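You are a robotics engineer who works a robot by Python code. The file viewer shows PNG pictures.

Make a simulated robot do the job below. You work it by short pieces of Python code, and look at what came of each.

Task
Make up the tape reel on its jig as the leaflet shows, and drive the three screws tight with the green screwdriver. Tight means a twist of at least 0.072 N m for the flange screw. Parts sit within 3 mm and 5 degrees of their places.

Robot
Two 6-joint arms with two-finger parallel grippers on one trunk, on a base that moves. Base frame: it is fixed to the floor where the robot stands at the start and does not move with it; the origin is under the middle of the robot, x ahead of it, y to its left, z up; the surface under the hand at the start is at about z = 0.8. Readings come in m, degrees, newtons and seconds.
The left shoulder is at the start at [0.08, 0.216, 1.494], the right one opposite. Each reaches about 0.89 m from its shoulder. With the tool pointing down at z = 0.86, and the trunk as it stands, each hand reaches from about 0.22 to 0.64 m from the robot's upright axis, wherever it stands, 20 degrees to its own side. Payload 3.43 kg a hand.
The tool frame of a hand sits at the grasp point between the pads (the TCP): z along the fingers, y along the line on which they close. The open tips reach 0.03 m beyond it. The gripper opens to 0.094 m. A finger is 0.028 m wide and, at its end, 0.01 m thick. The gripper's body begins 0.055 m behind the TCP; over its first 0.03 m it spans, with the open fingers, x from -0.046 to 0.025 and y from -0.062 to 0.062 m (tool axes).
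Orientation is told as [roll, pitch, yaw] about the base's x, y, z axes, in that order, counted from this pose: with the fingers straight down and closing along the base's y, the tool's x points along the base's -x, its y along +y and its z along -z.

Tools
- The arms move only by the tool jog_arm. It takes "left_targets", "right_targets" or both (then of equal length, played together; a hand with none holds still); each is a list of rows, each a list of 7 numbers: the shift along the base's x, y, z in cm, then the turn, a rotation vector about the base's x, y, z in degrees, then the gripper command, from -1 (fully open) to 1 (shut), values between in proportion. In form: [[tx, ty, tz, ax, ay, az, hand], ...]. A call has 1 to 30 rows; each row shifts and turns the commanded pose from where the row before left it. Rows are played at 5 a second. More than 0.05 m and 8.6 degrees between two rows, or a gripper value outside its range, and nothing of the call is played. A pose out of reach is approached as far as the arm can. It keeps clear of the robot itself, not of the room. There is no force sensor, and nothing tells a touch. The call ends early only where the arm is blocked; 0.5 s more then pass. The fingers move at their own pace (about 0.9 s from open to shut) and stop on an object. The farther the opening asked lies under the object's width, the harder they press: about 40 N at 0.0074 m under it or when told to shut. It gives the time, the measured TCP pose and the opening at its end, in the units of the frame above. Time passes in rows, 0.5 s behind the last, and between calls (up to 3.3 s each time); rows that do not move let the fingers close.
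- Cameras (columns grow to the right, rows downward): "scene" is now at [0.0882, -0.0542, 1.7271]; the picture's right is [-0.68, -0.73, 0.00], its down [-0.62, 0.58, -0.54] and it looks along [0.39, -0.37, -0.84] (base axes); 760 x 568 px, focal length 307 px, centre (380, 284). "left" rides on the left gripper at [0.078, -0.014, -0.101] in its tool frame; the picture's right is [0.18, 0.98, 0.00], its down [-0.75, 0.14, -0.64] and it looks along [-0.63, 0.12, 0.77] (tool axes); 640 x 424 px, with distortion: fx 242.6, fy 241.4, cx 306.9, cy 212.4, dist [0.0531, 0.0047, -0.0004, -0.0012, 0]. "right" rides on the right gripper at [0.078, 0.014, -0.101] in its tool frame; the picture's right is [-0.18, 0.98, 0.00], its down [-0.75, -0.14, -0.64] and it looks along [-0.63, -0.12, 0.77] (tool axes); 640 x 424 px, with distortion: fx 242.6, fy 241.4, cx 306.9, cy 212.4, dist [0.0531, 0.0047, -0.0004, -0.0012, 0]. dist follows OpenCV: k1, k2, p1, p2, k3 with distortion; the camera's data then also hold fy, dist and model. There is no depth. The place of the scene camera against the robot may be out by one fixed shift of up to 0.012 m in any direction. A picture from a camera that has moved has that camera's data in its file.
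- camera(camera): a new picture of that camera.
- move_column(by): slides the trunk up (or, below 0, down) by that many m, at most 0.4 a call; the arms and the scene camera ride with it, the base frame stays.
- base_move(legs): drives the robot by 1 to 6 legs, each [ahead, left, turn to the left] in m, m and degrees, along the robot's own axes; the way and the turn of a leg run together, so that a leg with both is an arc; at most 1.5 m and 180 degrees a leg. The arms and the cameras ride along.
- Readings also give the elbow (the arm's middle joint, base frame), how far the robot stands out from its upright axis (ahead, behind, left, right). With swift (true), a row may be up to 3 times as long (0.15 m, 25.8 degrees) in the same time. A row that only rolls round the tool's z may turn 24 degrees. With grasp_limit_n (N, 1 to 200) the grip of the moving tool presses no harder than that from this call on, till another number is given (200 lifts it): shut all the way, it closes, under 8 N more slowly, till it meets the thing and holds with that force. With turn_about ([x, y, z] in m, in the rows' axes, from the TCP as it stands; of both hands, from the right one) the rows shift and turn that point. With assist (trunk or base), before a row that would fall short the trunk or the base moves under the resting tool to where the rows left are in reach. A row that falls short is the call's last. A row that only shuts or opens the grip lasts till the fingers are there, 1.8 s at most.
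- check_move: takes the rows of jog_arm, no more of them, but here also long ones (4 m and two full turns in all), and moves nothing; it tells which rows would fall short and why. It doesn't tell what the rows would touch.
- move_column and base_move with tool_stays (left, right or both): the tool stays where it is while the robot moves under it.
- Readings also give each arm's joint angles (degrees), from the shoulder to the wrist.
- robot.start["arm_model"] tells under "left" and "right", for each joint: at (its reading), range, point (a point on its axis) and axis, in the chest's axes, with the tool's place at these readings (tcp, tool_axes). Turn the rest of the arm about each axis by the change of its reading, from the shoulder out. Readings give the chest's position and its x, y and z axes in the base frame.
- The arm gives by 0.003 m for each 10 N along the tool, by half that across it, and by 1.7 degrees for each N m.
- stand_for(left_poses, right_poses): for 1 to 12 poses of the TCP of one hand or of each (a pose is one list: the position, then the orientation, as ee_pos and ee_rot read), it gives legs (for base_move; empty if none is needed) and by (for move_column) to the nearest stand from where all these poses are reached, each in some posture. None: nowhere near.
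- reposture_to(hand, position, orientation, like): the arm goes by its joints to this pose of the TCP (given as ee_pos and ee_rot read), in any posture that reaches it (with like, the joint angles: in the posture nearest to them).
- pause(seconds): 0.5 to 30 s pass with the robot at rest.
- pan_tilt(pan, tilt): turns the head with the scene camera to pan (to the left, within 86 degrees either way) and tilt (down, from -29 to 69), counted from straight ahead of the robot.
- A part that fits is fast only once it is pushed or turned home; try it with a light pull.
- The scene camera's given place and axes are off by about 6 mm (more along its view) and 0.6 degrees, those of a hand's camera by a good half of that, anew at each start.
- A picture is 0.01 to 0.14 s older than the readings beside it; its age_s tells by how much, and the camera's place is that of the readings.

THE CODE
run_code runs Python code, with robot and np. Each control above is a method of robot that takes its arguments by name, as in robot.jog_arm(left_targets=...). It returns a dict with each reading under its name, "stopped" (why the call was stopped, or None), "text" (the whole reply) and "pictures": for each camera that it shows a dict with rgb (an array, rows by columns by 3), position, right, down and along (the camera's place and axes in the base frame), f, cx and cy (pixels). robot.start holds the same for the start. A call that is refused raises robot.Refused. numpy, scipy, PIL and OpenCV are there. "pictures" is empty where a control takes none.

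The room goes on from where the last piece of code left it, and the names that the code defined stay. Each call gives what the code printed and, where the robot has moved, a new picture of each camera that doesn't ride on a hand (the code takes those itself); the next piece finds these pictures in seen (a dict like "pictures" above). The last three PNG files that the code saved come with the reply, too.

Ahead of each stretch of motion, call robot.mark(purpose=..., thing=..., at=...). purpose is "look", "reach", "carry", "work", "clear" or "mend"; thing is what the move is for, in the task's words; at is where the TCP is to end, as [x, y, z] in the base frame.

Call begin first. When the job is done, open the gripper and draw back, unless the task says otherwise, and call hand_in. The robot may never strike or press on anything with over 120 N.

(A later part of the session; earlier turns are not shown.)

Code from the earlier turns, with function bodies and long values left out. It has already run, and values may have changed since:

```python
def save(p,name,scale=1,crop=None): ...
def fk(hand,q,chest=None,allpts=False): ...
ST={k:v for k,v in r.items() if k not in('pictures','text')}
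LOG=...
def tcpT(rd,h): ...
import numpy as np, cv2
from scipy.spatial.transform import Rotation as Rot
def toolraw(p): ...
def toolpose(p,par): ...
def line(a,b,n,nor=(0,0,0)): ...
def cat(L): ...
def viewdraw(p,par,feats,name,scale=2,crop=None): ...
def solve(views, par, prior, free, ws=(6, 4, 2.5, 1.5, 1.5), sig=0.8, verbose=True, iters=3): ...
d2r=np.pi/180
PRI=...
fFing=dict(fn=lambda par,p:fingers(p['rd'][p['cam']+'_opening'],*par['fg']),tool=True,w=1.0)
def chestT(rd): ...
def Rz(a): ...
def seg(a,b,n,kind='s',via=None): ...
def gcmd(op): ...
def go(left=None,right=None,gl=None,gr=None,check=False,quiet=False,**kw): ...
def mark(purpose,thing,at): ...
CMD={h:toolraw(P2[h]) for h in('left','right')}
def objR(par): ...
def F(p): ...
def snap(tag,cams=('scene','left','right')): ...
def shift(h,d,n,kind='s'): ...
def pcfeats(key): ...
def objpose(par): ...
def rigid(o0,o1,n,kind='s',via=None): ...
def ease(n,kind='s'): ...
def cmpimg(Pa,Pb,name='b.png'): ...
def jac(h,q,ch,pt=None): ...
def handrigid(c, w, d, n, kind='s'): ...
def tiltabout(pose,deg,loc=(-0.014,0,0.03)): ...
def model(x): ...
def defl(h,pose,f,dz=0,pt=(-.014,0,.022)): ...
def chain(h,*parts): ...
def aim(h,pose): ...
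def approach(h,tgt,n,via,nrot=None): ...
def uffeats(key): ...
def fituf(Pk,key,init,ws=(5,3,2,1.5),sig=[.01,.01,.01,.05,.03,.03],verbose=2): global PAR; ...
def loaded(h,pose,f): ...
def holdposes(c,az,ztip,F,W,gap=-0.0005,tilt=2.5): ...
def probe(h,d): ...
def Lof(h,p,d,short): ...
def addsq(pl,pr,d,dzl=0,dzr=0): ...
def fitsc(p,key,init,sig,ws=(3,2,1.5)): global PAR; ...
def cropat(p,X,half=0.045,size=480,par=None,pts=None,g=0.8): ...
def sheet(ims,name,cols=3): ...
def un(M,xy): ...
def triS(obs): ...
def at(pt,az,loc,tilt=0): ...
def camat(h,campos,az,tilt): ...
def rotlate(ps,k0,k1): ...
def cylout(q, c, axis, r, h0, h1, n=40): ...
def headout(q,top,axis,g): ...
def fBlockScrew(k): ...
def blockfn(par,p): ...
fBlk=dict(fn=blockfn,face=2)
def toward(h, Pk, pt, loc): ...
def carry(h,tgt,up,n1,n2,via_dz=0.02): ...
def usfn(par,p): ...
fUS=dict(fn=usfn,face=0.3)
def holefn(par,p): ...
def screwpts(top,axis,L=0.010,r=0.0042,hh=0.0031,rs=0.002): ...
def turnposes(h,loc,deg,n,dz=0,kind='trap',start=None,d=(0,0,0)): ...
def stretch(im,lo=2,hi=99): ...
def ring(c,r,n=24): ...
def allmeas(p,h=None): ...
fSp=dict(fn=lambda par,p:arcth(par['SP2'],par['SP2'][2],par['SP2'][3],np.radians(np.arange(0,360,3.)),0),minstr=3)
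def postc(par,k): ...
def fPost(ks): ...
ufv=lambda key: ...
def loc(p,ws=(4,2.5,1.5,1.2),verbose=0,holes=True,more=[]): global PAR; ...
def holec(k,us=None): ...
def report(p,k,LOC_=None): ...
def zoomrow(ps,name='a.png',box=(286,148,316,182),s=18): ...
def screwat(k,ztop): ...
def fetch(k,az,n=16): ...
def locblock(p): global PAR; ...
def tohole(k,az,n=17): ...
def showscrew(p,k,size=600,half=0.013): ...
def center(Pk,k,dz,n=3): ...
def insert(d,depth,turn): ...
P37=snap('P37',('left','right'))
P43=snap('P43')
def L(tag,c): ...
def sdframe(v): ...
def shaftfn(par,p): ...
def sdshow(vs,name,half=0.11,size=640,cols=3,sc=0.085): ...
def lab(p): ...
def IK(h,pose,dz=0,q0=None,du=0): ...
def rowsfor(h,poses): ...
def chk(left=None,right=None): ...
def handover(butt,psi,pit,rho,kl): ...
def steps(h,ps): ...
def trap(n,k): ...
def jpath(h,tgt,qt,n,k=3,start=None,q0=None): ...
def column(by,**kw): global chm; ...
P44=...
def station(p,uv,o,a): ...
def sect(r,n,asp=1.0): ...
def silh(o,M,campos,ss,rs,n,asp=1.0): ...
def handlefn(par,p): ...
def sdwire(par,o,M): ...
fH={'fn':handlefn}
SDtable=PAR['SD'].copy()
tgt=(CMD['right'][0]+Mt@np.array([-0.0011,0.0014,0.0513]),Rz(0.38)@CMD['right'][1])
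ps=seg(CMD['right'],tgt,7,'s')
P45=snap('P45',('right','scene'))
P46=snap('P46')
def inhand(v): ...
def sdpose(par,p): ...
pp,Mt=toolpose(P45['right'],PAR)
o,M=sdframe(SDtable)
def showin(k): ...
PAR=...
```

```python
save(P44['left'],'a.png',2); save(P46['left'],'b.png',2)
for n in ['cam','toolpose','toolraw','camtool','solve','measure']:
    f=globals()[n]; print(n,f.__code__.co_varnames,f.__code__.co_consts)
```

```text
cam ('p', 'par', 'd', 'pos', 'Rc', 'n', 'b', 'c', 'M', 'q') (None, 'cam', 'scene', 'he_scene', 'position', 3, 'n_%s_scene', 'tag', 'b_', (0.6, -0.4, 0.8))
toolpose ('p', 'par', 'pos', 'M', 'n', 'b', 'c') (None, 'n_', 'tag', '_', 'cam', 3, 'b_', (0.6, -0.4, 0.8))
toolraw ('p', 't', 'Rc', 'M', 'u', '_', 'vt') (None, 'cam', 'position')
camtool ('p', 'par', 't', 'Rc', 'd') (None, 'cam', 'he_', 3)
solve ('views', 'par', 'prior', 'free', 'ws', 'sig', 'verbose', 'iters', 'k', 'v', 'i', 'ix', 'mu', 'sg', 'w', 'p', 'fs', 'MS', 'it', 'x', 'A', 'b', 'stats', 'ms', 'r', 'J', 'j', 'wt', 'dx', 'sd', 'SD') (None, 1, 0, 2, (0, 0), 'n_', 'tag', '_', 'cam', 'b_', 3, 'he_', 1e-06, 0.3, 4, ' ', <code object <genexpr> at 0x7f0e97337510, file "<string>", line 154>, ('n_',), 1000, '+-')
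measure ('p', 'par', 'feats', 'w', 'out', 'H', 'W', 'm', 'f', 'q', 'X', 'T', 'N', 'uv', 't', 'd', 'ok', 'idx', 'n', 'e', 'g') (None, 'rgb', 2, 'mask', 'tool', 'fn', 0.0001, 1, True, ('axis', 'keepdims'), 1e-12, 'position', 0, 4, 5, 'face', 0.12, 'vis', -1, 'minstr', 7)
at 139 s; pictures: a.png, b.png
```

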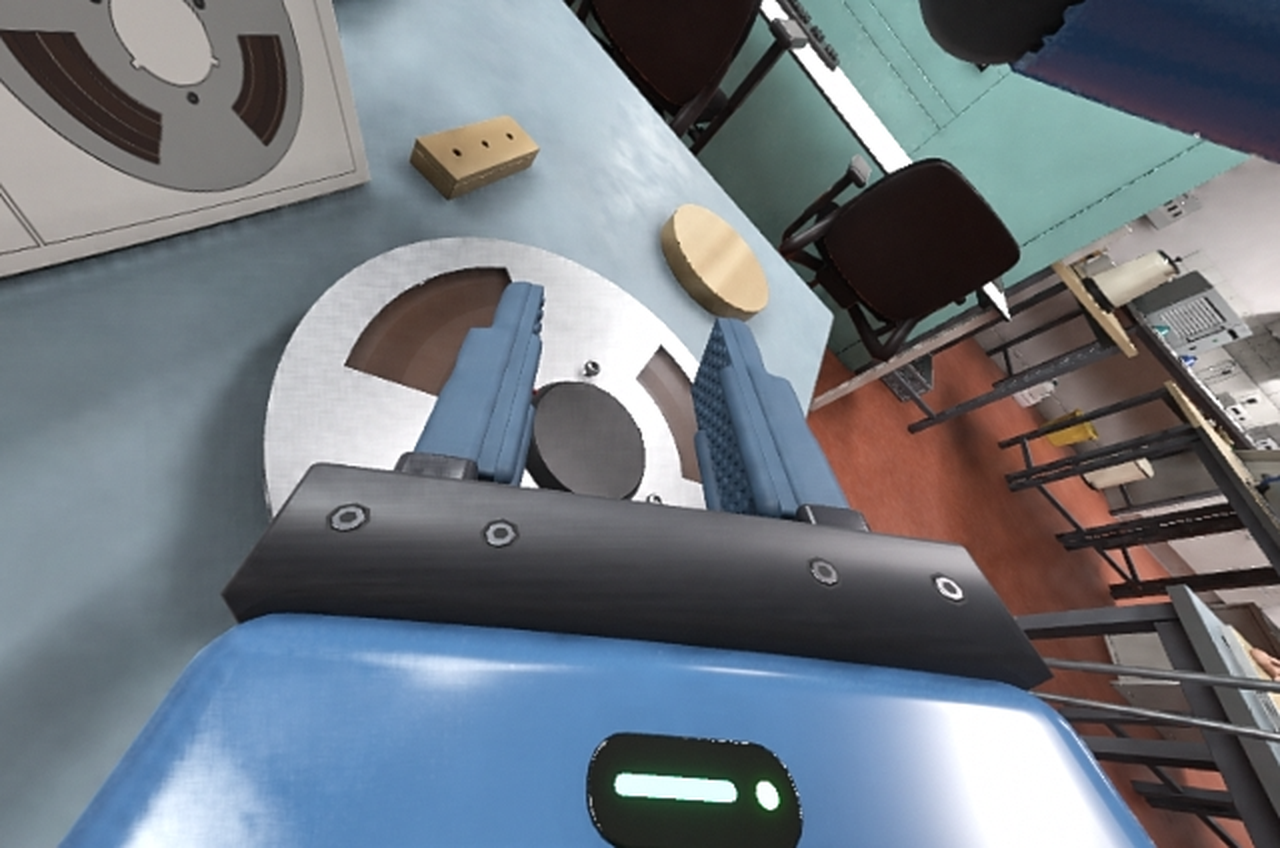

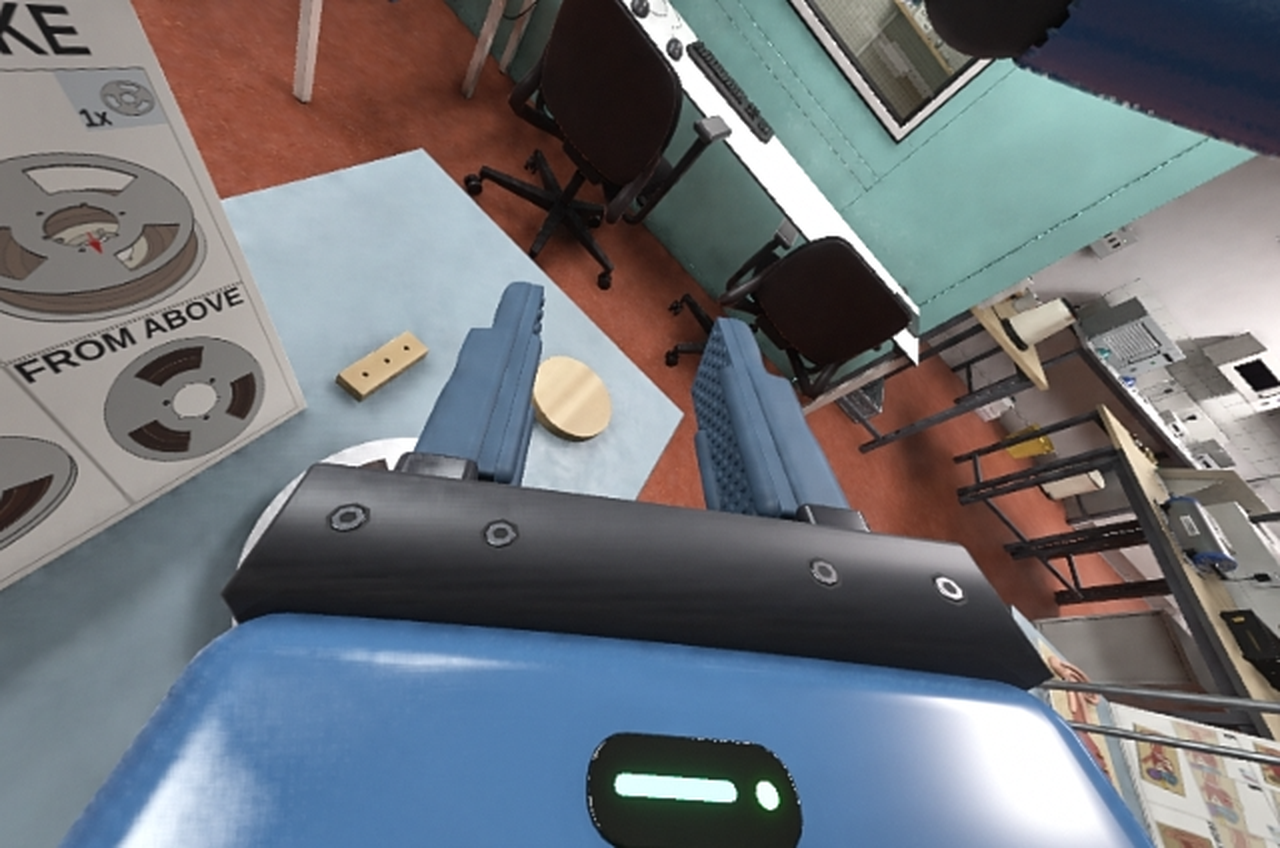

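```python
import copy,time
PAR0=copy.deepcopy(PAR)
# check the parametrisation of the per-picture correction
p=P44['left']; T_=copy.deepcopy(PAR); T_['n_P44_left']=np.array([.001,0,0,0.01,0,0]); a=toolpose(p,T_); b=toolraw(p)
print(a[0]-b[0],Rot.from_matrix(a[1]@b[1].T).as_rotvec())
def meanpose(p):
    h=p['cam']; rd=p['rd']; P=[toolraw(p),tcpT(rd,h)]
    M0=P[0][1]; return np.r_[np.mean([x[0] for x in P],0)-P[0][0],np.mean([Rot.from_matrix(x[1]@M0.T).as_rotvec() for x in P],0)]
D=[]
for p in LOG:
    if p['cam']=='scene' or p['tag'] in('start','mid','stand'): continue
    h=p['cam']; a=toolraw(p); b=tcpT(p['rd'],h); f=fk(h,p['rd'][h+'_joint angles'],chestT(p['rd']))
    D.append(np.r_[(a[0]-b[0])*1000,np.degrees(Rot.from_matrix(a[1]@b[1].T).as_rotvec()),(f[0]-b[0])*1000,np.degrees(Rot.from_matrix(f[1]@b[1].T).as_rotvec())])
D=np.array(D); print(np.round(D.mean(0),2)); print(np.round(D.std(0),2))
```

```text
[0.001 0.    0.   ] [1.00000000e-02 1.18094401e-17 1.82650528e-17]
[-0.52 -0.7  -0.25 -0.    0.01  0.01 -0.26  0.15  0.15 -0.01 -0.02  0.  ]
[1.03 0.83 0.88 0.09 0.09 0.09 0.96 0.93 0.91 0.06 0.08 0.09]
at 139 s; pictures: none, as the robot has not moved
```

```python
hp=[p for p in LOG if p['cam']!='scene' and p['tag'] not in('start','mid')]
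SYS={}
for h in('left','right'):
    d=np.array([(toolraw(p)[0]-tcpT(p['rd'],h)[0])@toolraw(p)[1] for p in hp if p['cam']==h]); SYS[h]=d.mean(0); print(h,np.round(d.mean(0)*1000,2),np.round(d.std(0)*1000,2),len(d))
def meanpose(p):
    h=p['cam']; rd=p['rd']; a=toolraw(p); b=tcpT(rd,h); f=fk(h,rd[h+'_joint angles'],chestT(rd))
    P=[a,b,f]; w=np.array([0.42,0.42,0.16])
    return np.r_[w@np.array([x[0]-a[0] for x in P]),np.mean([Rot.from_matrix(x[1]@a[1].T).as_rotvec() for x in P],0)]
views=[]; free=['he_left','he_right','US','SB']
reel_l=['s1_hover','s1_over','s1_free','s2_grip','P37','P38','P39','P43','P44']
reel_r=['s1_over','s1_in','s1_turn','s1_c','s1_free','s2_over','s2_c','s2_in','s2_d','P36','P37','P39','P41','P42','P43']
blk_l=['uf_pre','uf_lift','P44','P46']; blk_r=['s1_hover','s1_grip','s2_grip','P38','P44','P46','pc_half','pc_rest']
for p in hp:
    fs=[]; h=p['cam']
    if p['tag'] in (reel_l if h=='left' else reel_r): fs+=[fUS]
    if p['tag'] in (blk_l if h=='left' else blk_r): fs+=[fBlk]
    if fs:
        k='n_%s_%s'%(p['tag'],h); PRI[k]=(meanpose(p),[0.0005]*3+[0.05*d2r]*3); PAR.setdefault(k,np.zeros(6)); free.append(k); views.append((p,fs))
PRI['US']=(np.array([*PAR['SP2'][:2],0.8297,0,0,0]),[.002,.002,.002,.01,1e-5,1e-5]); PRI['SB']=(PAR['SB'].copy(),0.002)
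t=time.time(); PARa=solve(views,copy.deepcopy(PAR),PRI,free,ws=(3,2,1.5)); print(time.time()-t)
for p,fs in views:
    k='n_%s_%s'%(p['tag'],p['cam']); e=PARa[k]-PRI[k][0]; print(p['tag'],p['cam'][0],np.round(e[:3]*1000,1),np.round(np.degrees(e[3:]),2),end=' | ')
```

```text
left [-0.7  -0.73  0.19] [0.98 0.94 0.75] 35
right [-0.12 -0.05  0.45] [0.94 1.12 0.92] 45
pc_half/r:39,0.10 pc_rest/r:38,0.15 uf_pre/l:38,0.11 uf_lift/l:48,0.11 s1_hover/l:200,0.10 s1_hover/r:51,0.10 s1_grip/r:39,0.10 s1_over/l:140,0.10 s1_over/r:178,0.09 s1_in/r:175,0.09 s1_turn/r:135,0.10 s1_c/r:153,0.10 s1_free/r:158,0.10 s1_free/l:159,0.10 s2_grip/l:199,0.10 s2_grip/r:38,0.20 s2_over/r:149,0.10 s2_c/r:146,0.10 s2_in/r:177,0.10 s2_d/r:171,0.10 P36/r:149,0.11 P37/l:170,0.10 P37/r:152,0.10 P38/l:201,0.10 P38/r:36,0.10 P39/l:181,0.10 P39/r:180,0.10 P41/r:176,0.10 P42/r:156,0.10 P43/l:176,0.09 P43/r:160,0.10 P44/l:234,0.10 P44/r:35,0.10 P46/l:40,0.10 P46/r:44,0.11
he_left [-2.41, -2.04, -1.2, 0.26, -6.09, -0.57] +- [0.23, 0.37, 0.41, 0.76, 0.69, 0.99]
he_right [1.18, 4.31, 0.72, 11.32, 3.77, 0.97] +- [0.15, 0.14, 0.36, 0.37, 0.52, 0.87]
US [635.16, -393.64, 832.81, -1.79, -0.0, -0.0] +- [0.11, 0.13, 0.33, 0.89, 0.01, 0.01]
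SB [815.2, -543.72, 824.5, 817.65] +- [0.18, 0.21, 2.0, 0.39]
6.684863090515137
pc_half r [0.2 0.2 0.1] [-0.   -0.01  0.02] | pc_rest r [-0.4 -0.2 -0.8] [ 0.02  0.04 -0.02] | uf_pre l [-0.  -0.2 -0.1] [-0.    0.01 -0.01] | uf_lift l [-0.   0.3 -0.1] [0.   0.01 0.01] | s1_hover l [ 0.6 -0.3  0.7] [-0.04 -0.01  0.03] | s1_hover r [ 0.6  0.  -0. ] [ 0.   -0.01  0.  ] | s1_grip r [-0.4 -0.  -0.1] [ 0.  0. -0.] | s1_over l [ 0.4 -0.2  0.6] [-0.02 -0.01  0.03] | s1_over r [-0.3 -0.1  0. ] [-0.01 -0.01  0.05] | s1_in r [0.3 0.5 0.5] [-0.   -0.01  0.06] | s1_turn r [ 0.1 -1.2 -0.2] [-0.02 -0.    0.  ] | s1_c r [-0.1 -0.4  0.8] [ 0.    0.01 -0.05] | s1_free r [ 0.1 -0.5  0.1] [-0.01  0.   -0.02] | s1_free l [-0.3 -0.1 -0.2] [ 0.01  0.01 -0.02] | s2_grip l [-0.3 -0.1 -0.3] [ 0.01  0.01 -0.02] | s2_grip r [-0.3  0.2 -0.2] [0. 0. 0.] | s2_over r [-0.5 -0.2 -0.2] [-0.03  0.01 -0.04] | s2_c r [-0.1  0.1 -0.2] [-0.    0.01 -0.02] | s2_in r [-0.7 -0.1  0. ] [-0.04  0.02 -0.09] | s2_d r [-0.3 -0.   0.2] [ 0.01  0.01 -0.  ] | P36 r [-0.1  0.3 -0.2] [0.04 0.01 0.05] | P37 l [ 0.  -0.1 -0.2] [0. 0. 0.] | P37 r [ 0.6 -0.3  0.7] [ 0.04 -0.01  0.03] | P38 l [ 0.1 -0.1 -0.2] [0. 0. 0.] | P38 r [-0.1 -0.1  0.2] [ 0.  0. -0.] | P39 l [ 0.1 -0.1 -0.3] [ 0.02 -0.01  0.01] | P39 r [ 0.6  0.2 -0.2] [ 0.01 -0.    0.03] | P41 r [-0.2  0.5 -0.5] [-0.01  0.04  0.  ] | P42 r [0.6 0.4 0.1] [ 0.01 -0.01  0.02] | P43 l [-0.1  0.4 -0.5] [ 0.03  0.   -0.01] | P43 r [-0.1  0.3 -0.4] [ 0.01 -0.01 -0.03] | P44 l [0.4 0.7 0.4] [ 0.01 -0.03 -0.01] | P44 r [-0.4 -0.   0.3] [0.   0.01 0.01] | P46 l [-0.2  0.2 -0.2] [ 0.02  0.02 -0.  ] | P46 r [ 0.4 -0.2 -0.1] [-0.01 -0.02  0.  ] |
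at 139 s; pictures: none, as the robot has not moved
```

```python
PAR=PARa
DZ=PAR['US'][2]-0.8297; ZF=PAR['US'][2]
PAR['SP2']=PAR['SP2']+[0,0,DZ,0]; PRI['SP2']=(PAR['SP2'].copy(),[.001]*4)
PRI['fg']=(PAR['fg'].copy(),[0.004,0.002]); PAR['fg']=PAR['fg']+[0.0025,0.001]
PARb=solve([(p,[fFing]) for p in (P43['left'],P44['left'],P46['left'],P43['right'],P44['right'],P37['right'])],copy.deepcopy(PAR),PRI,['fg'],ws=(3,2,1.5))
PAR=solve([(p,[fSp]) for p,fs in views if fUS in fs],PAR,PRI,['SP2'],ws=(2.5,1.5,1.2))
PAR['fg']=PARb['fg']
viewdraw(P46['left'],PAR,[fFing],'a.png',scale=4,crop=(180,120,450,280))
viewdraw(P44['right'],PAR,[fFing],'b.png',scale=4,crop=(170,130,440,290))
```

```text
P43/l:42,0.40 P44/l:41,0.20 P46/l:42,0.10 P43/r:27,0.40 P44/r:39,0.30 P37/r:28,0.25
fg [27.06, 12.26] +- [0.2, 0.16]
s1_hover/l:115,0.12 s1_over/l:73,0.09 s1_over/r:65,0.95 s1_in/r:73,0.86 s1_turn/r:91,0.43 s1_c/r:74,0.29 s1_free/r:67,0.62 s1_free/l:74,0.09 s2_grip/l:112,0.11 s2_over/r:85,0.22 s2_c/r:78,0.22 s2_in/r:74,0.31 s2_d/r:76,0.31 P36/r:85,0.21 P37/l:106,0.12 P37/r:84,0.29 P38/l:111,0.19 P39/l:99,0.22 P39/r:31,0.32 P41/r:66,0.31 P42/r:70,0.29 P43/l:105,0.29 P43/r:71,0.62 P44/l:73,0.29
SP2 [635.19, -393.8, 841.85, 33.87] +- [0.03, 0.02, 0.04, 0.02]
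at 139 s; pictures: a.png, b.png
```

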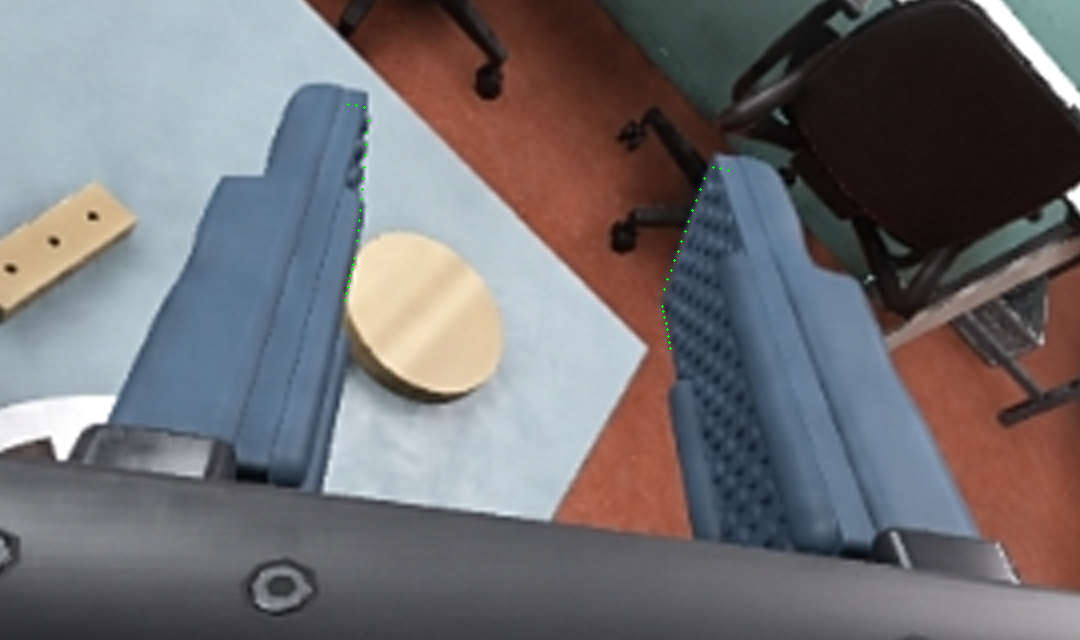

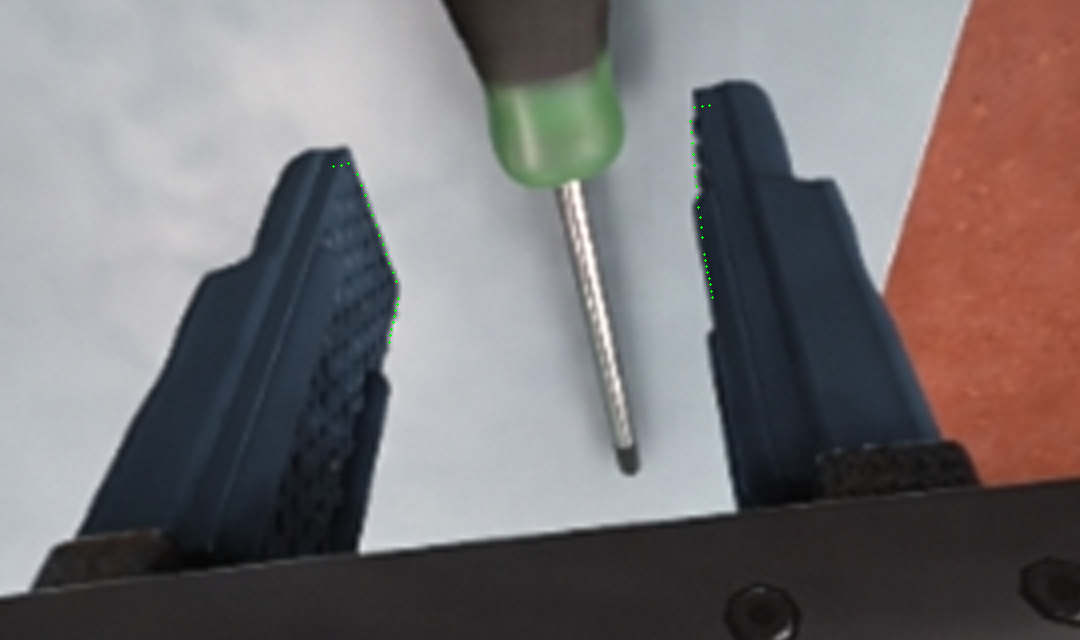

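```python
def fing2(par,p):
    zt,xp,xm,yo=par['fg2']; h=p['cam']; op=p['rd'][h+'_opening']; cy=-0.0146 if h=='left' else 0.0146; Ls=[]
    for sg in(-1,1):
        y=sg*(op/2+yo)
        Ls.append(line(np.array([xp,y+sg*0.001,zt]),np.array([xp,y+sg*0.005,zt]),6))
        if abs(y)>0.03 or sg*cy<0:
            Ls.append(line(np.array([xp-0.002,y,zt]),np.array([xm+0.002,y,zt]),14))
            Ls.append(line(np.array([xm,y,zt-0.003]),np.array([xm,y,zt-0.014]),8))
    return cat(Ls)
fF2={'fn':fing2,'tool':True}
fv={'left':[P43['left'],P44['left'],P46['left'],L('stand','left'),L('pc_hover','left'),L('uf_pre','left')],'right':[P43['right'],P44['right'],P37['right'],L('stand','right'),L('pc_hover','right'),L('uf_pre','right')]}
for name,PP in(('new',PAR),('old',PAR0)):
  for h in fv:
    T_=copy.deepcopy(PP); T_['fg2']=np.array([0.0275,0.015,-0.0125,0]) if name=='new' else np.array([0.03,0.014,-0.014,0]); PRI['fg2']=(T_['fg2'].copy(),[.005,.003,.003,.001])
    T_=solve([(p,[fF2]) for p in fv[h]],T_,PRI,['fg2'],ws=(2.5,2,1.5))
    if name=='new': viewdraw(fv[h][1],T_,[fF2],'a.png' if h=='left' else 'b.png',scale=4,crop=(170,120,450,280))
```

```text
P43/l:56,0.15 P44/l:33,0.11 P46/l:34,0.11 stand/l:53,0.18 pc_hover/l:54,0.12 uf_pre/l:55,0.19
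fg2 [28.75, 13.8, -13.61, 0.6] +- [0.35, 0.18, 0.25, 0.12]
P43/r:34,0.10 P44/r:34,0.10 P37/r:33,0.20 stand/r:55,0.11 pc_hover/r:54,0.10 uf_pre/r:56,0.10
fg2 [29.69, 13.94, -13.51, 0.83] +- [0.33, 0.18, 0.26, 0.11]
P43/l:56,0.11 P44/l:34,0.41 P46/l:34,0.31 stand/l:53,0.11 pc_hover/l:54,0.11 uf_pre/l:55,0.19
fg2 [30.13, 14.01, -13.07, 0.07] +- [0.36, 0.18, 0.26, 0.13]
P43/r:34,0.71 P44/r:34,0.32 P37/r:34,0.52 stand/r:55,0.11 pc_hover/r:55,0.18 uf_pre/r:56,0.17
fg2 [30.51, 13.77, -13.28, 0.28] +- [0.35, 0.19, 0.29, 0.13]
at 139 s; pictures: a.png, b.png
```

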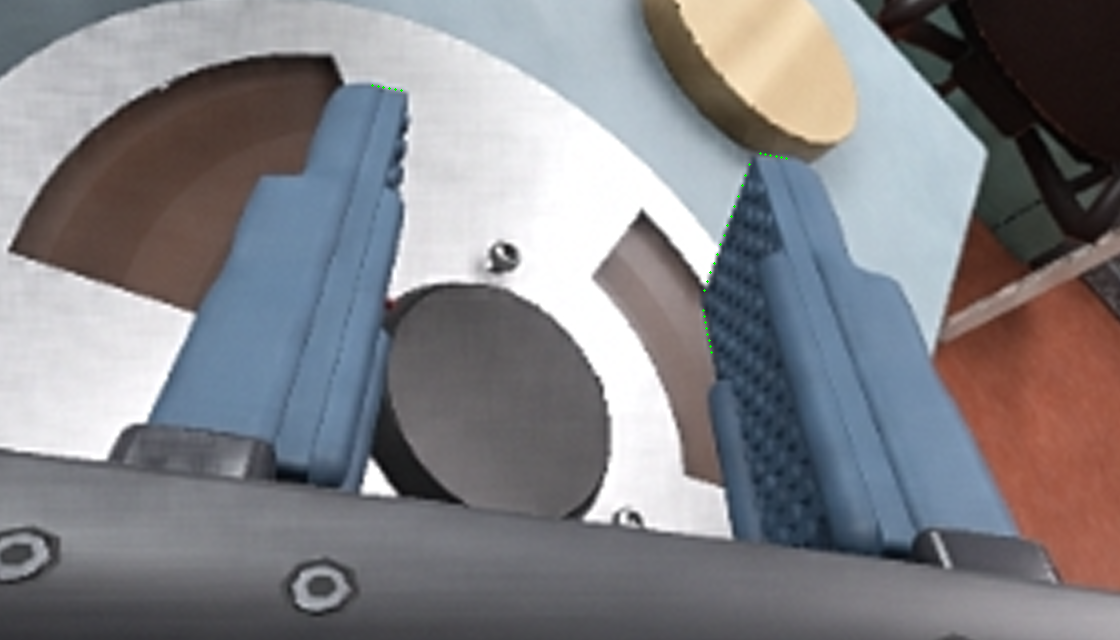

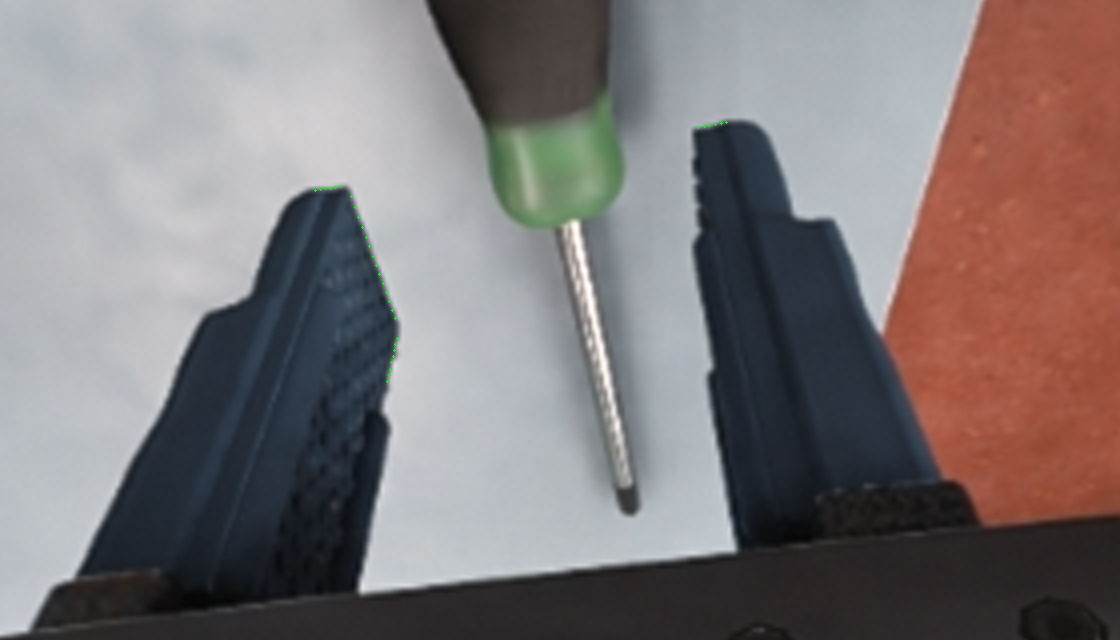

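```python
def fing3(par,p):
    zt,xp,yo=par['fg3']; return fing2({'fg2':(zt,xp,-xp,yo)},p)
fF3={'fn':fing3,'tool':True,'w':0.7}
PAR['fg3']=np.array([0.0293,0.0137,0.0007]); PRI['fg3']=(np.array([0.030,0.014,0.0005]),[.0005,.0003,.0005])
PRI['US']=(PAR['US'].copy(),[.002,.002,.002,.01,1e-5,1e-5]); PRI['SB']=(PAR['SB'].copy(),0.002)
PAR=solve(views+[(p,[fF3]) for h in fv for p in fv[h]],PAR,PRI,free+['fg3'],ws=(2,1.5),verbose=False)
for k in('he_left','he_right','US','SB','fg3'): print(k,np.round(PAR[k]*1000,2))
ZF=PAR['US'][2]; DZ=ZF-0.8297; US0=PAR['US'].copy()
PAR=solve([(p,[fSp]) for p,fs in views if fUS in fs and p['cam']=='left'],PAR,PRI,['SP2'],ws=(2,1.5,1.2))
# screwdriver on the table again, with the new calibration
PAR['SD'][2]+=DZ; PRI['SD']=(PAR['SD'].copy(),[.004,.001,.003,.03,.03,.01])
PAR=solve([(p,[fH]) for p in (L('P38','right'),L('s1_hover','right'),L('s1_turn','right'),L('pc_half','right'),L('P42','right'),L('P43','right'),L('uf_pre','left'),L('uf_lift','left'),P44['right'],L('s2_grip','right'))],PAR,PRI,['SD','gH','gN'],ws=(4,3,2,1.5,1.5))
SDtable=PAR['SD'].copy()
pp,Mt=toolpose(P45['right'],PAR); o,M=sdframe(SDtable)
PAR['IR']=np.r_[(o-pp)@Mt,Rot.from_matrix(Mt.T@M).as_rotvec()]; showin('IR')
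PRI['IR']=(PAR['IR'].copy(),[.001,.002,.001,.02,.02,.02])
PAR=solve([(P46['right'],[fH])],PAR,PRI,['IR'],ws=(4,3,2,1.5)); showin('IR')
o,M=sdframe(SDtable)
im,Mc=cropat(P44['right'],o+M[:,2]*0.19,0.025,640,pts=np.vstack([shaftfn(PAR,P44['right'])[0],o+np.outer([0.19,0.195,0.2,0.205],M[:,2])]))
o,M=sdpose(PAR,P46['right'])
sheet([im,cropat(P46['right'],o+M[:,2]*0.12,0.03,640,pts=np.vstack([shaftfn(PAR,P46['right'])[0],sdwire(PAR,o,M)]))[0]],'a.png',2)
```

```text
he_left [-2.08 -2.12 -0.97  0.12 -6.55 -0.56]
he_right [ 1.06  4.28  0.72 11.29  3.85  0.92]
US [ 635.14 -393.58  832.78   -1.72   -0.     -0.  ]
SB [ 815.17 -543.66  824.5   817.61]
fg3 [29.7  13.79  0.84]
s1_hover/l:114,0.11 s1_over/l:73,0.10 s1_free/l:74,0.10 s2_grip/l:111,0.10 P37/l:108,0.12 P38/l:113,0.12 P39/l:98,0.19 P43/l:106,0.22 P44/l:72,0.14
SP2 [635.1, -393.37, 841.91, 33.71] +- [0.12, 0.33, 0.2, 0.07]
P38/r:39,0.11 s1_hover/r:31,0.31 s1_turn/r:29,0.21 pc_half/r:37,0.40 P42/r:56,0.30 P43/r:42,0.18 uf_pre/l:48,0.50 uf_lift/l:48,0.40 P44/r:60,0.22 s2_grip/r:4,0.23
SD [953.79, -529.04, 816.97, -1370.37, -56.19, -2.62] +- [0.22, 0.84, 0.15, 2.81, 2.66, 9.81]
gH [12.9, 13.34, 13.4, 13.4, 13.16, 11.77, 9.98, 10.84, 12.09] +- [0.58, 0.27, 0.25, 0.24, 0.25, 0.28, 0.21, 0.27, 1.6]
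gN [3179.98, 2.5, 204.0, 1175.7] +- [191.94, 0.5, 1.0, 18.34]
IR butt [83.93  1.06 13.1 ] s84 [ 0.05  1.25 17.69] tip [-119.77    1.52   24.27] axis [-0.9985  0.0022  0.0548] side [ 0.002  1.    -0.002]
P46/r:36,0.30
IR [84.15, 0.01, 13.06, -1166.11, -1158.03, 1234.09] +- [0.92, 0.19, 0.6, 16.55, 12.29, 15.6]
IR butt [8.415e+01 1.000e-02 1.306e+01] s84 [ 0.31  0.53 18.34] tip [-119.45    1.27   25.87] axis [-0.998   0.0062  0.0628] side [ 0.006  1.    -0.001]
at 139 s; pictures: a.png
```

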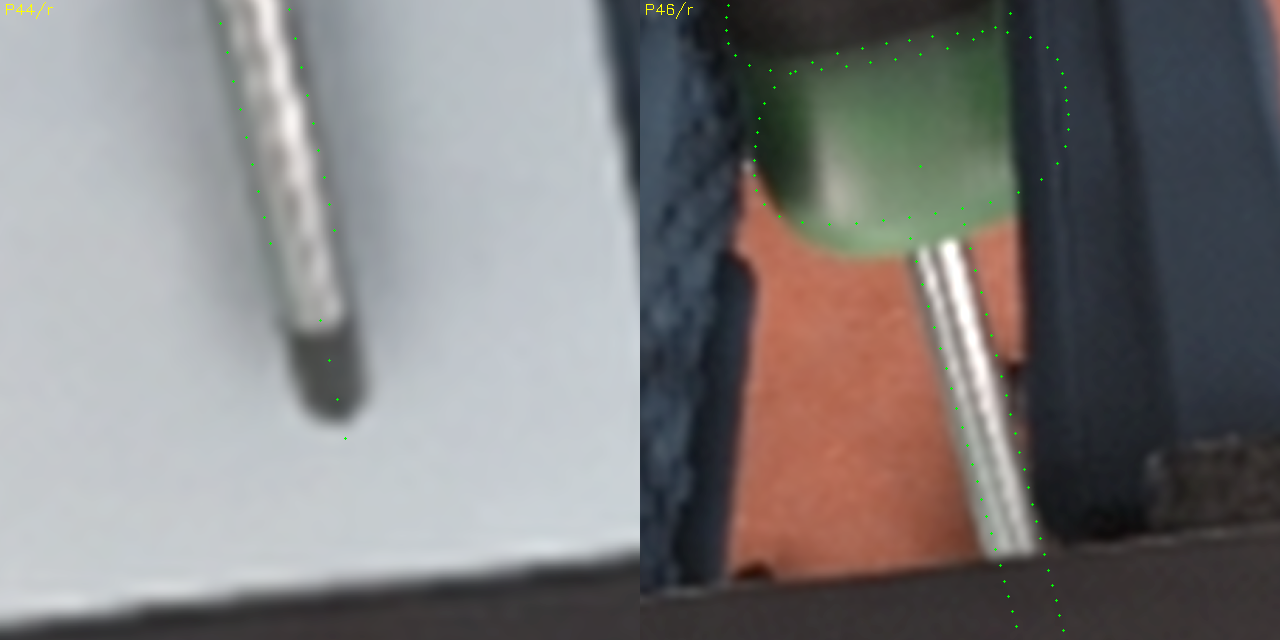

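```python
PAR['gN'][2]=0.2025
oi,Mi=inhand(PAR['IR']); ax=np.array([-0.998,0.002,0.060]); ax/=np.linalg.norm(ax); sd=np.array([0,1.,0]); sd-=ax*(sd@ax); sd/=np.linalg.norm(sd)
Mi=np.stack([sd,np.cross(ax,sd),ax],1); oi=np.array([0.0841,0.0,0.0131]); PAR['IR']=np.r_[oi,Rot.from_matrix(Mi).as_rotvec()]; IR0=PAR['IR'].copy()
pl_,Ml_=CMD['left']
Mr=Ml_@Mi.T; prr=pl_+Ml_@np.array([0,0,0.053])-Mr@oi
RH=(prr,Mr); qRh,e=IK('right',RH,0,[-18,-19,0,140,9,-56,97]); print(qRh,e,np.round(prr,3))
pr=jpath('right',RH,qRh,18,4); print(steps('right',pr))
for p,M in pr:
    b=p+M@oi; t=b+M@Mi[:,2]*0.2025
    print(np.round(p,3),'butt in left',np.round((b-pl_)@Ml_*1000).astype(int),'butt',np.round(b,3),'tip',np.round(t,3))
go(right=pr,check=True)
```

```text
[-21.3 -18.4   0.  140.7   2.2 -57.4 103. ] 0.0 [ 0.683 -0.455  1.2  ]
[4.1 4.9]
[ 0.972 -0.607  1.117] butt in left [  50 -214  314] butt [ 0.955 -0.524  1.104] tip [ 0.996 -0.722  1.092]
[ 0.973 -0.6    1.109] butt in left [  43 -222  310] butt [ 0.957 -0.517  1.095] tip [ 0.997 -0.715  1.085]
[ 0.973 -0.589  1.098] butt in left [  33 -232  303] butt [ 0.958 -0.506  1.084] tip [ 0.999 -0.704  1.075]
[ 0.971 -0.574  1.086] butt in left [  20 -242  293] butt [ 0.957 -0.491  1.071] tip [ 0.998 -0.689  1.063]
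[ 0.964 -0.556  1.073] butt in left [   6 -251  278] butt [ 0.952 -0.473  1.059] tip [ 0.992 -0.671  1.051]
[ 0.954 -0.539  1.064] butt in left [  -7 -254  261] butt [ 0.943 -0.456  1.05 ] tip [ 0.983 -0.654  1.042]
[ 0.939 -0.523  1.059] butt in left [ -19 -252  243] butt [ 0.93  -0.439  1.046] tip [ 0.97  -0.637  1.037]
[ 0.921 -0.508  1.058] butt in left [ -28 -244  223] butt [ 0.912 -0.424  1.047] tip [ 0.954 -0.622  1.035]
[ 0.9   -0.494  1.061] butt in left [ -34 -231  203] butt [ 0.892 -0.41   1.051] tip [ 0.934 -0.607  1.037]
[ 0.875 -0.482  1.068] butt in left [ -38 -212  181] butt [ 0.868 -0.398  1.061] tip [ 0.912 -0.595  1.043]
[ 0.848 -0.472  1.079] butt in left [ -40 -189  160] butt [ 0.841 -0.388  1.075] tip [ 0.887 -0.584  1.052]
[ 0.818 -0.465  1.095] butt in left [ -38 -160  138] butt [ 0.811 -0.38   1.094] tip [ 0.86  -0.574  1.066]
[ 0.787 -0.459  1.115] butt in left [ -33 -126  116] butt [ 0.778 -0.374  1.118] tip [ 0.831 -0.567  1.084]
[ 0.753 -0.455  1.139] butt in left [-25 -88  94] butt [ 0.744 -0.371  1.146] tip [ 0.8   -0.561  1.106]
[ 0.726 -0.454  1.162] butt in left [-17 -55  77] butt [ 0.715 -0.37   1.171] tip [ 0.776 -0.558  1.126]
[ 0.705 -0.454  1.18 ] butt in left [ -9 -28  65] butt [ 0.693 -0.37   1.192] tip [ 0.757 -0.557  1.144]
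[ 0.69  -0.454  1.193] butt in left [-3 -9 57] butt [ 0.678 -0.371  1.207] tip [ 0.744 -0.556  1.156]
[ 0.683 -0.455  1.2  ] butt in left [ 0  0 53] butt [ 0.671 -0.372  1.214] tip [ 0.738 -0.556  1.162]
max step [(np.float64(4.14), np.float64(4.89), 18)]
every row is in reach
at 139 s; pictures: scene
```

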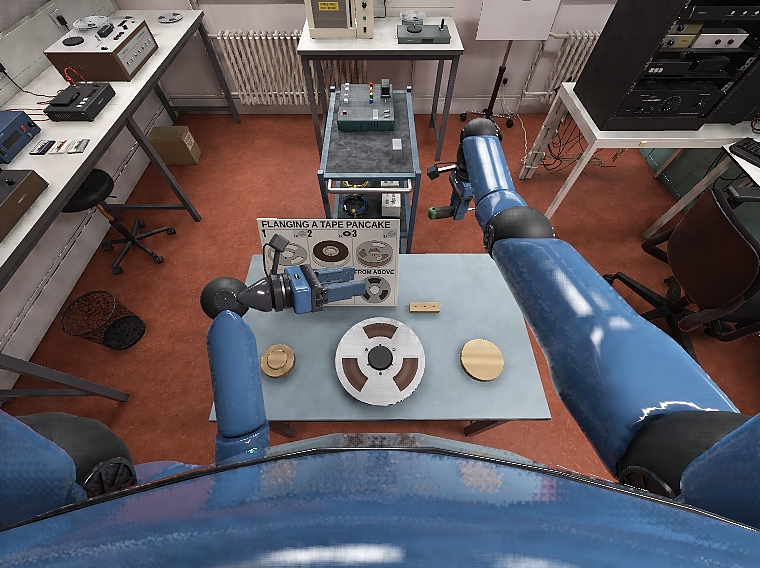

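```python
pr=seg(CMD['right'],RH,16,'s',[np.array([0.80,-0.575,1.17])]); print(steps('right',pr)); q=None
for p,M in pr:
    b=p+M@oi; q,e=IK('right',(p,M),0,q)
    print(np.round(p,3),'butt in left',np.round((b-pl_)@Ml_*1000).astype(int),'butt',np.round(b,3),q.astype(int),e)
go(right=pr,check=True)
```

```text
[3.2 6.2]
[ 0.967 -0.61   1.122] butt in left [  53 -207  314] butt [ 0.951 -0.527  1.109] [  0  58   0  34   0 -92  77] 0.0
[ 0.957 -0.608  1.125] butt in left [  52 -199  308] butt [ 0.941 -0.525  1.113] [  0  53   0  46   1 -96  78] 0.0
[ 0.941 -0.604  1.13 ] butt in left [  49 -186  297] butt [ 0.926 -0.521  1.118] [   0   46    0   59    2 -100   78] 0.0
[ 0.92  -0.598  1.135] butt in left [  46 -169  283] butt [ 0.906 -0.514  1.126] [   0   40    0   71    4 -103   79] 0.0
[ 0.896 -0.59   1.142] butt in left [  42 -150  266] butt [ 0.883 -0.506  1.135] [   0   34    0   84    6 -104   80] 0.0
[ 0.869 -0.58   1.15 ] butt in left [  37 -129  245] butt [ 0.857 -0.496  1.145] [   0   27    0   95    8 -104   82] 0.0
[ 0.842 -0.568  1.158] butt in left [  32 -108  223] butt [ 0.83  -0.484  1.155] [   0   21    0  105   10 -102   84] 0.0
[ 0.814 -0.554  1.165] butt in left [ 27 -87 198] butt [ 0.802 -0.469  1.165] [  0  14   0 115  12 -99  86] 0.0
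[ 0.787 -0.538  1.173] butt in left [ 22 -68 172] butt [ 0.776 -0.454  1.175] [ -2   8   0 123  13 -94  88] 0.0
[ 0.762 -0.522  1.179] butt in left [ 17 -50 147] butt [ 0.751 -0.437  1.185] [ -4   2   0 129  13 -88  90] 0.0
[ 0.739 -0.505  1.186] butt in left [ 13 -35 122] butt [ 0.728 -0.421  1.193] [ -7  -3   0 134  12 -81  92] 0.0
[ 0.72  -0.489  1.191] butt in left [  9 -23 100] butt [ 0.708 -0.405  1.201] [-10  -9   0 137  10 -74  94] 0.0
[ 0.704 -0.475  1.195] butt in left [  5 -13  80] butt [ 0.692 -0.392  1.207] [-14 -13   0 139   8 -67  97] 0.0
[ 0.693 -0.464  1.198] butt in left [ 2 -6 66] butt [ 0.681 -0.381  1.211] [-18 -16   0 140   5 -62  99] 0.0
[ 0.686 -0.457  1.2  ] butt in left [ 1 -1 56] butt [ 0.673 -0.374  1.214] [-20 -17   0 140   3 -58 102] 0.0
[ 0.683 -0.455  1.2  ] butt in left [ 0  0 53] butt [ 0.671 -0.372  1.214] [-21 -18   0 140   2 -57 103] 0.0
max step [(np.float64(3.22), np.float64(6.21), 16)]
every row is in reach
at 139 s; pictures: scene
```

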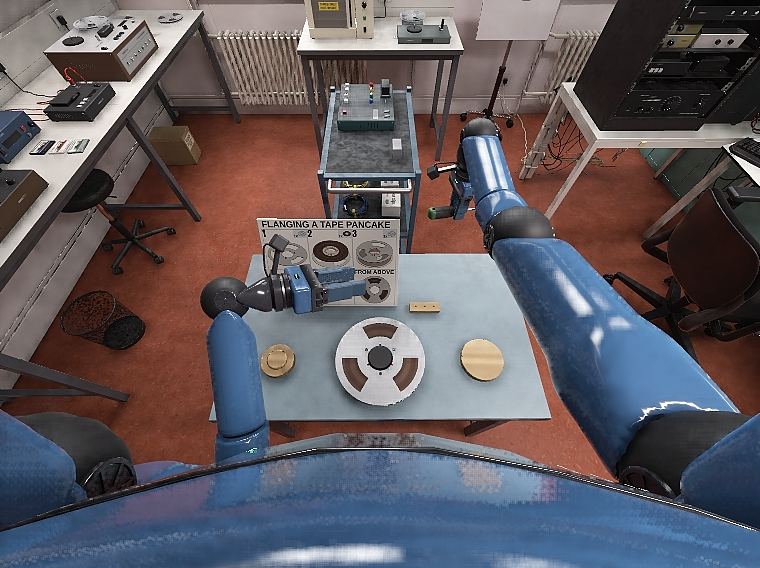

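```python
Ladv=[CMD['left']]+[(pl_+Ml_[:,2]*d,Ml_) for d in (0.03,0.06,0.075,0.087,0.092)]
txt=chk(Ladv,[RH]*6); print(txt)
if 'every row' in txt:
    mark('carry','green screwdriver',RH[0])
    r=go(right=pr)
    P47=snap('P47')
    for c in P47: P47[c]['sd']=('IR',P47['right'])
    sdshow([P47['left'],P47['right'],P47['scene']],'a.png',0.09,640,3,sc=0.06)
    save(P47['left'],'b.png',2)
```

```text
every row is in reach
left t 142.6 read-cmd mm [ 0.7 -0.1  0.3] deg [0.06 0.29 0.05] open 0.0499 q [7.5, -8.1, 0.0, 131.9, 70.5, -88.3, 151.0]
right t 142.6 read-cmd mm [ 0.2  0.8 -1.1] deg [-0.27  0.11 -0.1 ] open 0.027 q [-21.6, -18.0, 0.0, 141.0, 1.7, -58.4, 103.3]
at 143 s; pictures: scene, a.png, b.png
```

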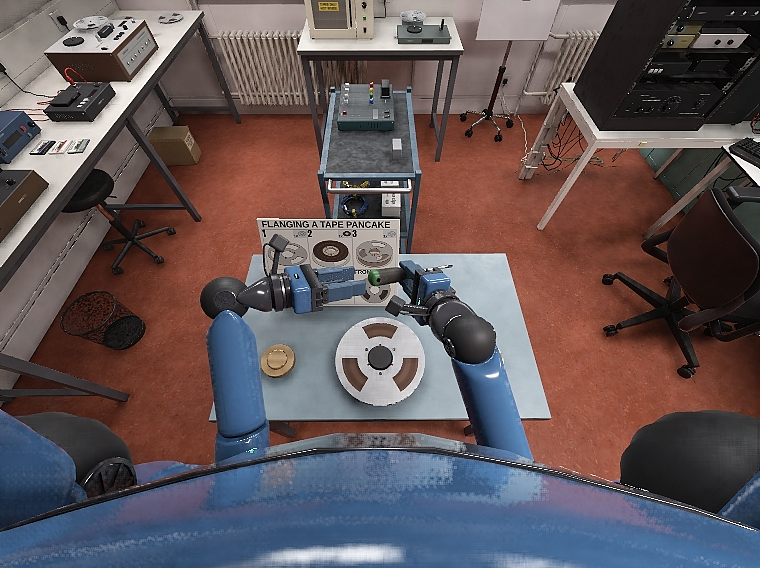

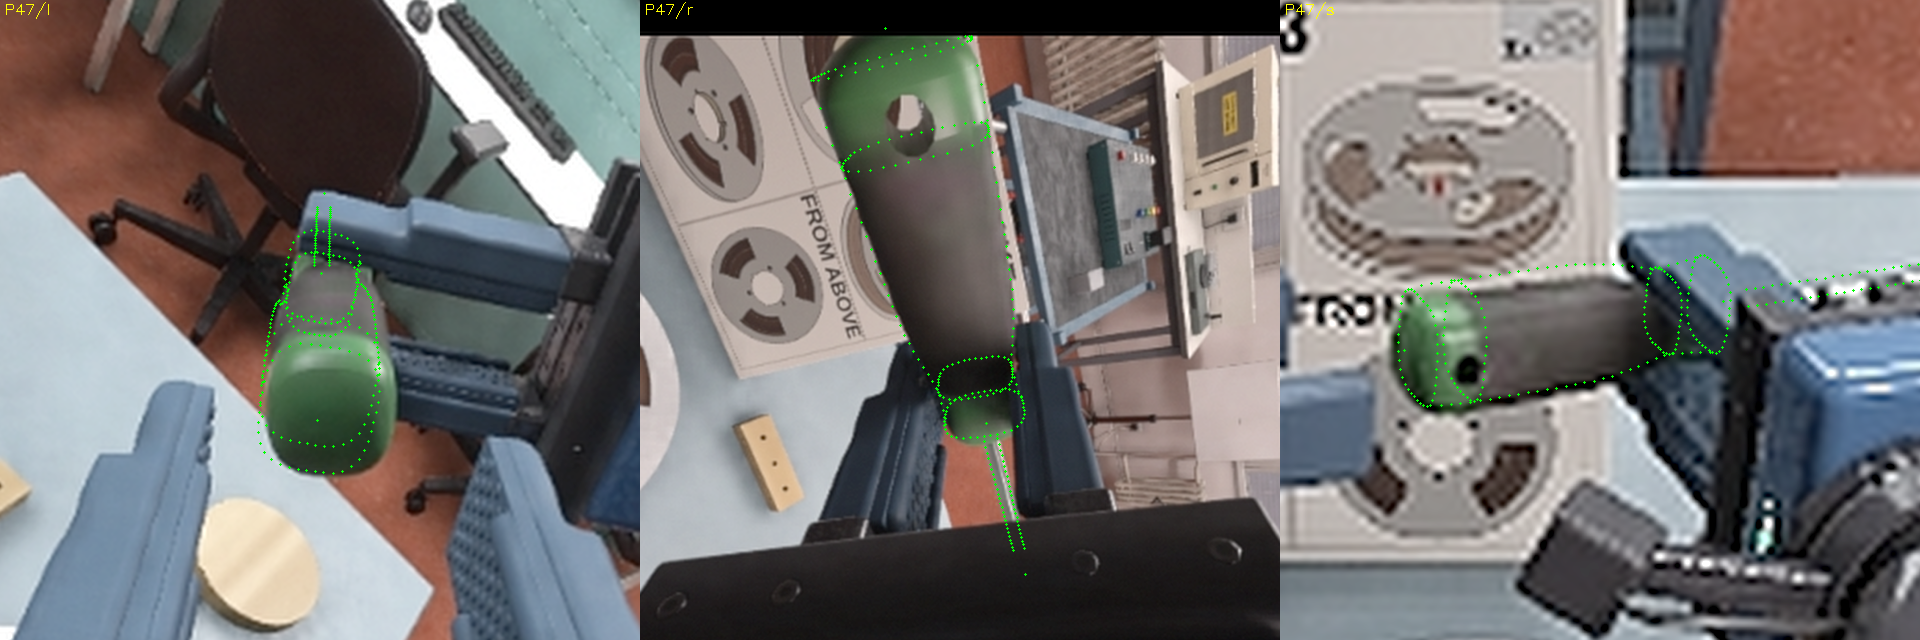

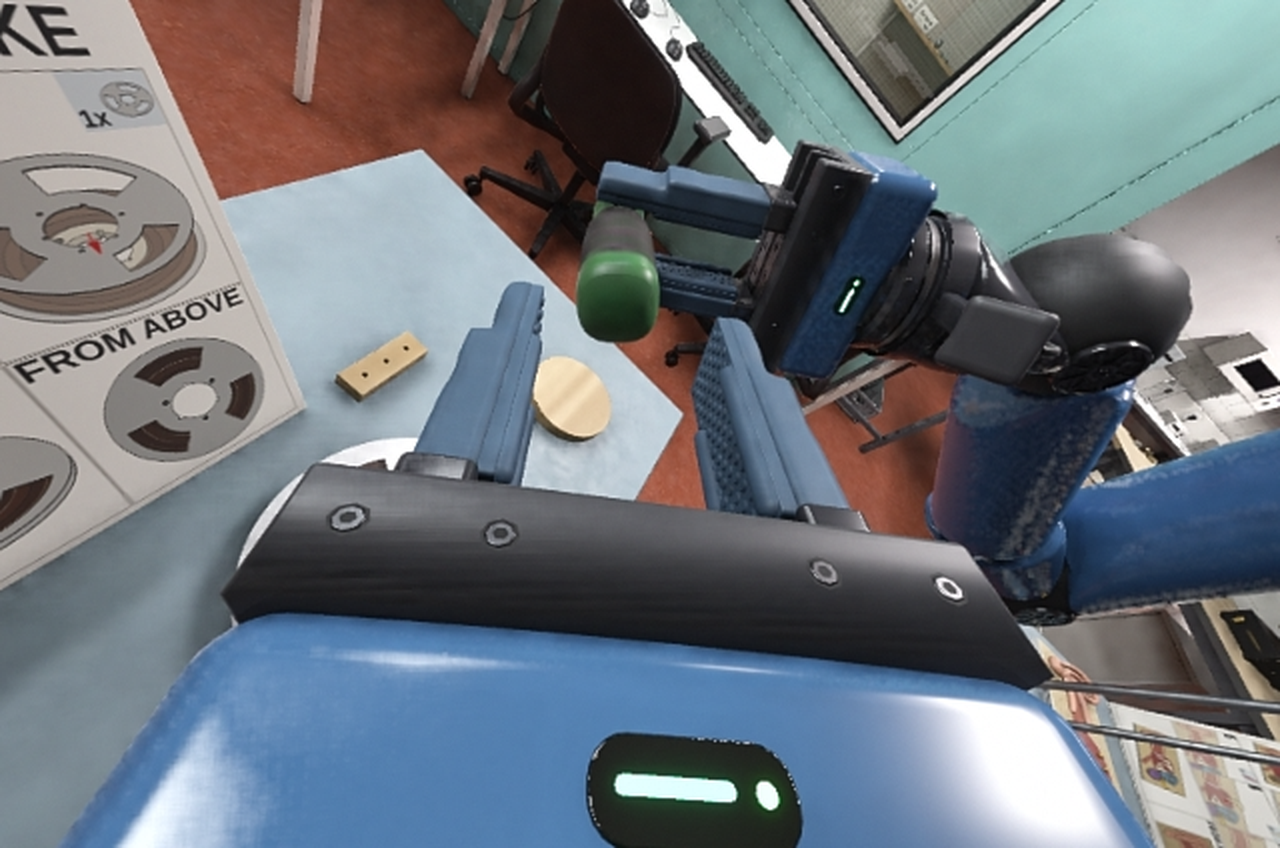

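```python
def setn(P,sp=0.0005,sr=0.05):
    for h in('left','right'):
        if h in P:
            k='n_%s_%s'%(P[h]['tag'],h); PRI[k]=(meanpose(P[h]),[sp]*3+[sr*d2r]*3); PAR[k]=PRI[k][0].copy()
setn(P47)
def inleft(P,par=None):
    par=par or PAR; o,M=sdpose(par,P['left']); pp,Mt=toolpose(P['left'],par); b=(o-pp)@Mt; a=M[:,2]@Mt
    print('in left: butt',np.round(b*1000,2),'s34',np.round((b+a*0.034)*1000,2),'tip',np.round((b+a*0.2025)*1000,2),'tilt deg',np.round(np.degrees(a[:2]),2),'side',np.round(M[:,0]@Mt,3)); return b,Mt.T@M
inleft(P47)
PRI['IR']=(IR0.copy(),[.001,.001,.002,.03,.03,.03])
PAR=solve([(P47['right'],[fH])],PAR,PRI,['IR'],ws=(5,4,3,2,1.5)); showin('IR'); inleft(P47)
a=cropat(P46['right'],toolpose(P46['right'],PAR)[0]+toolpose(P46['right'],PAR)[1]@[0.03,0,0.018],0.08,640)[0]
b=cropat(P47['right'],toolpose(P47['right'],PAR)[0]+toolpose(P47['right'],PAR)[1]@[0.03,0,0.018],0.08,640)[0]
o,M=sdpose(PAR,P47['left'])
c=cropat(P47['left'],o+M[:,2]*0.03,0.04,640,pts=np.vstack([sdwire(PAR,o,M)]),g=0.7)[0]
d=cropat(P47['right'],o+M[:,2]*0.054,0.08,640,pts=np.vstack([handlefn(PAR,P47['right'])[0],shaftfn(PAR,P47['right'])[0]]))[0]
sheet([a,b,d,c],'a.png',2)
```

```text
in left: butt [-1.65 -2.27 53.1 ] s34 [-1.49 -2.13 87.1 ] tip [ -0.74  -1.4  255.6 ] tilt deg [0.26 0.25] side [ 1.    -0.    -0.004]
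P47/r:25,0.21
IR [84.17, 0.73, 10.63, -1180.37, -1155.53, 1229.21] +- [0.96, 0.21, 0.82, 25.65, 17.21, 23.11]
IR butt [84.17  0.73 10.63] s84 [ 0.3   1.92 15.21] tip [-118.01    3.59   21.67] axis [-0.9984  0.0141  0.0545] side [ 0.014  1.    -0.007]
in left: butt [-0.92  0.19 52.87] s34 [-0.35  0.52 86.87] tip [  2.45   2.18 255.33] tilt deg [0.95 0.56] side [ 1.     0.006 -0.017]
at 143 s; pictures: a.png
```

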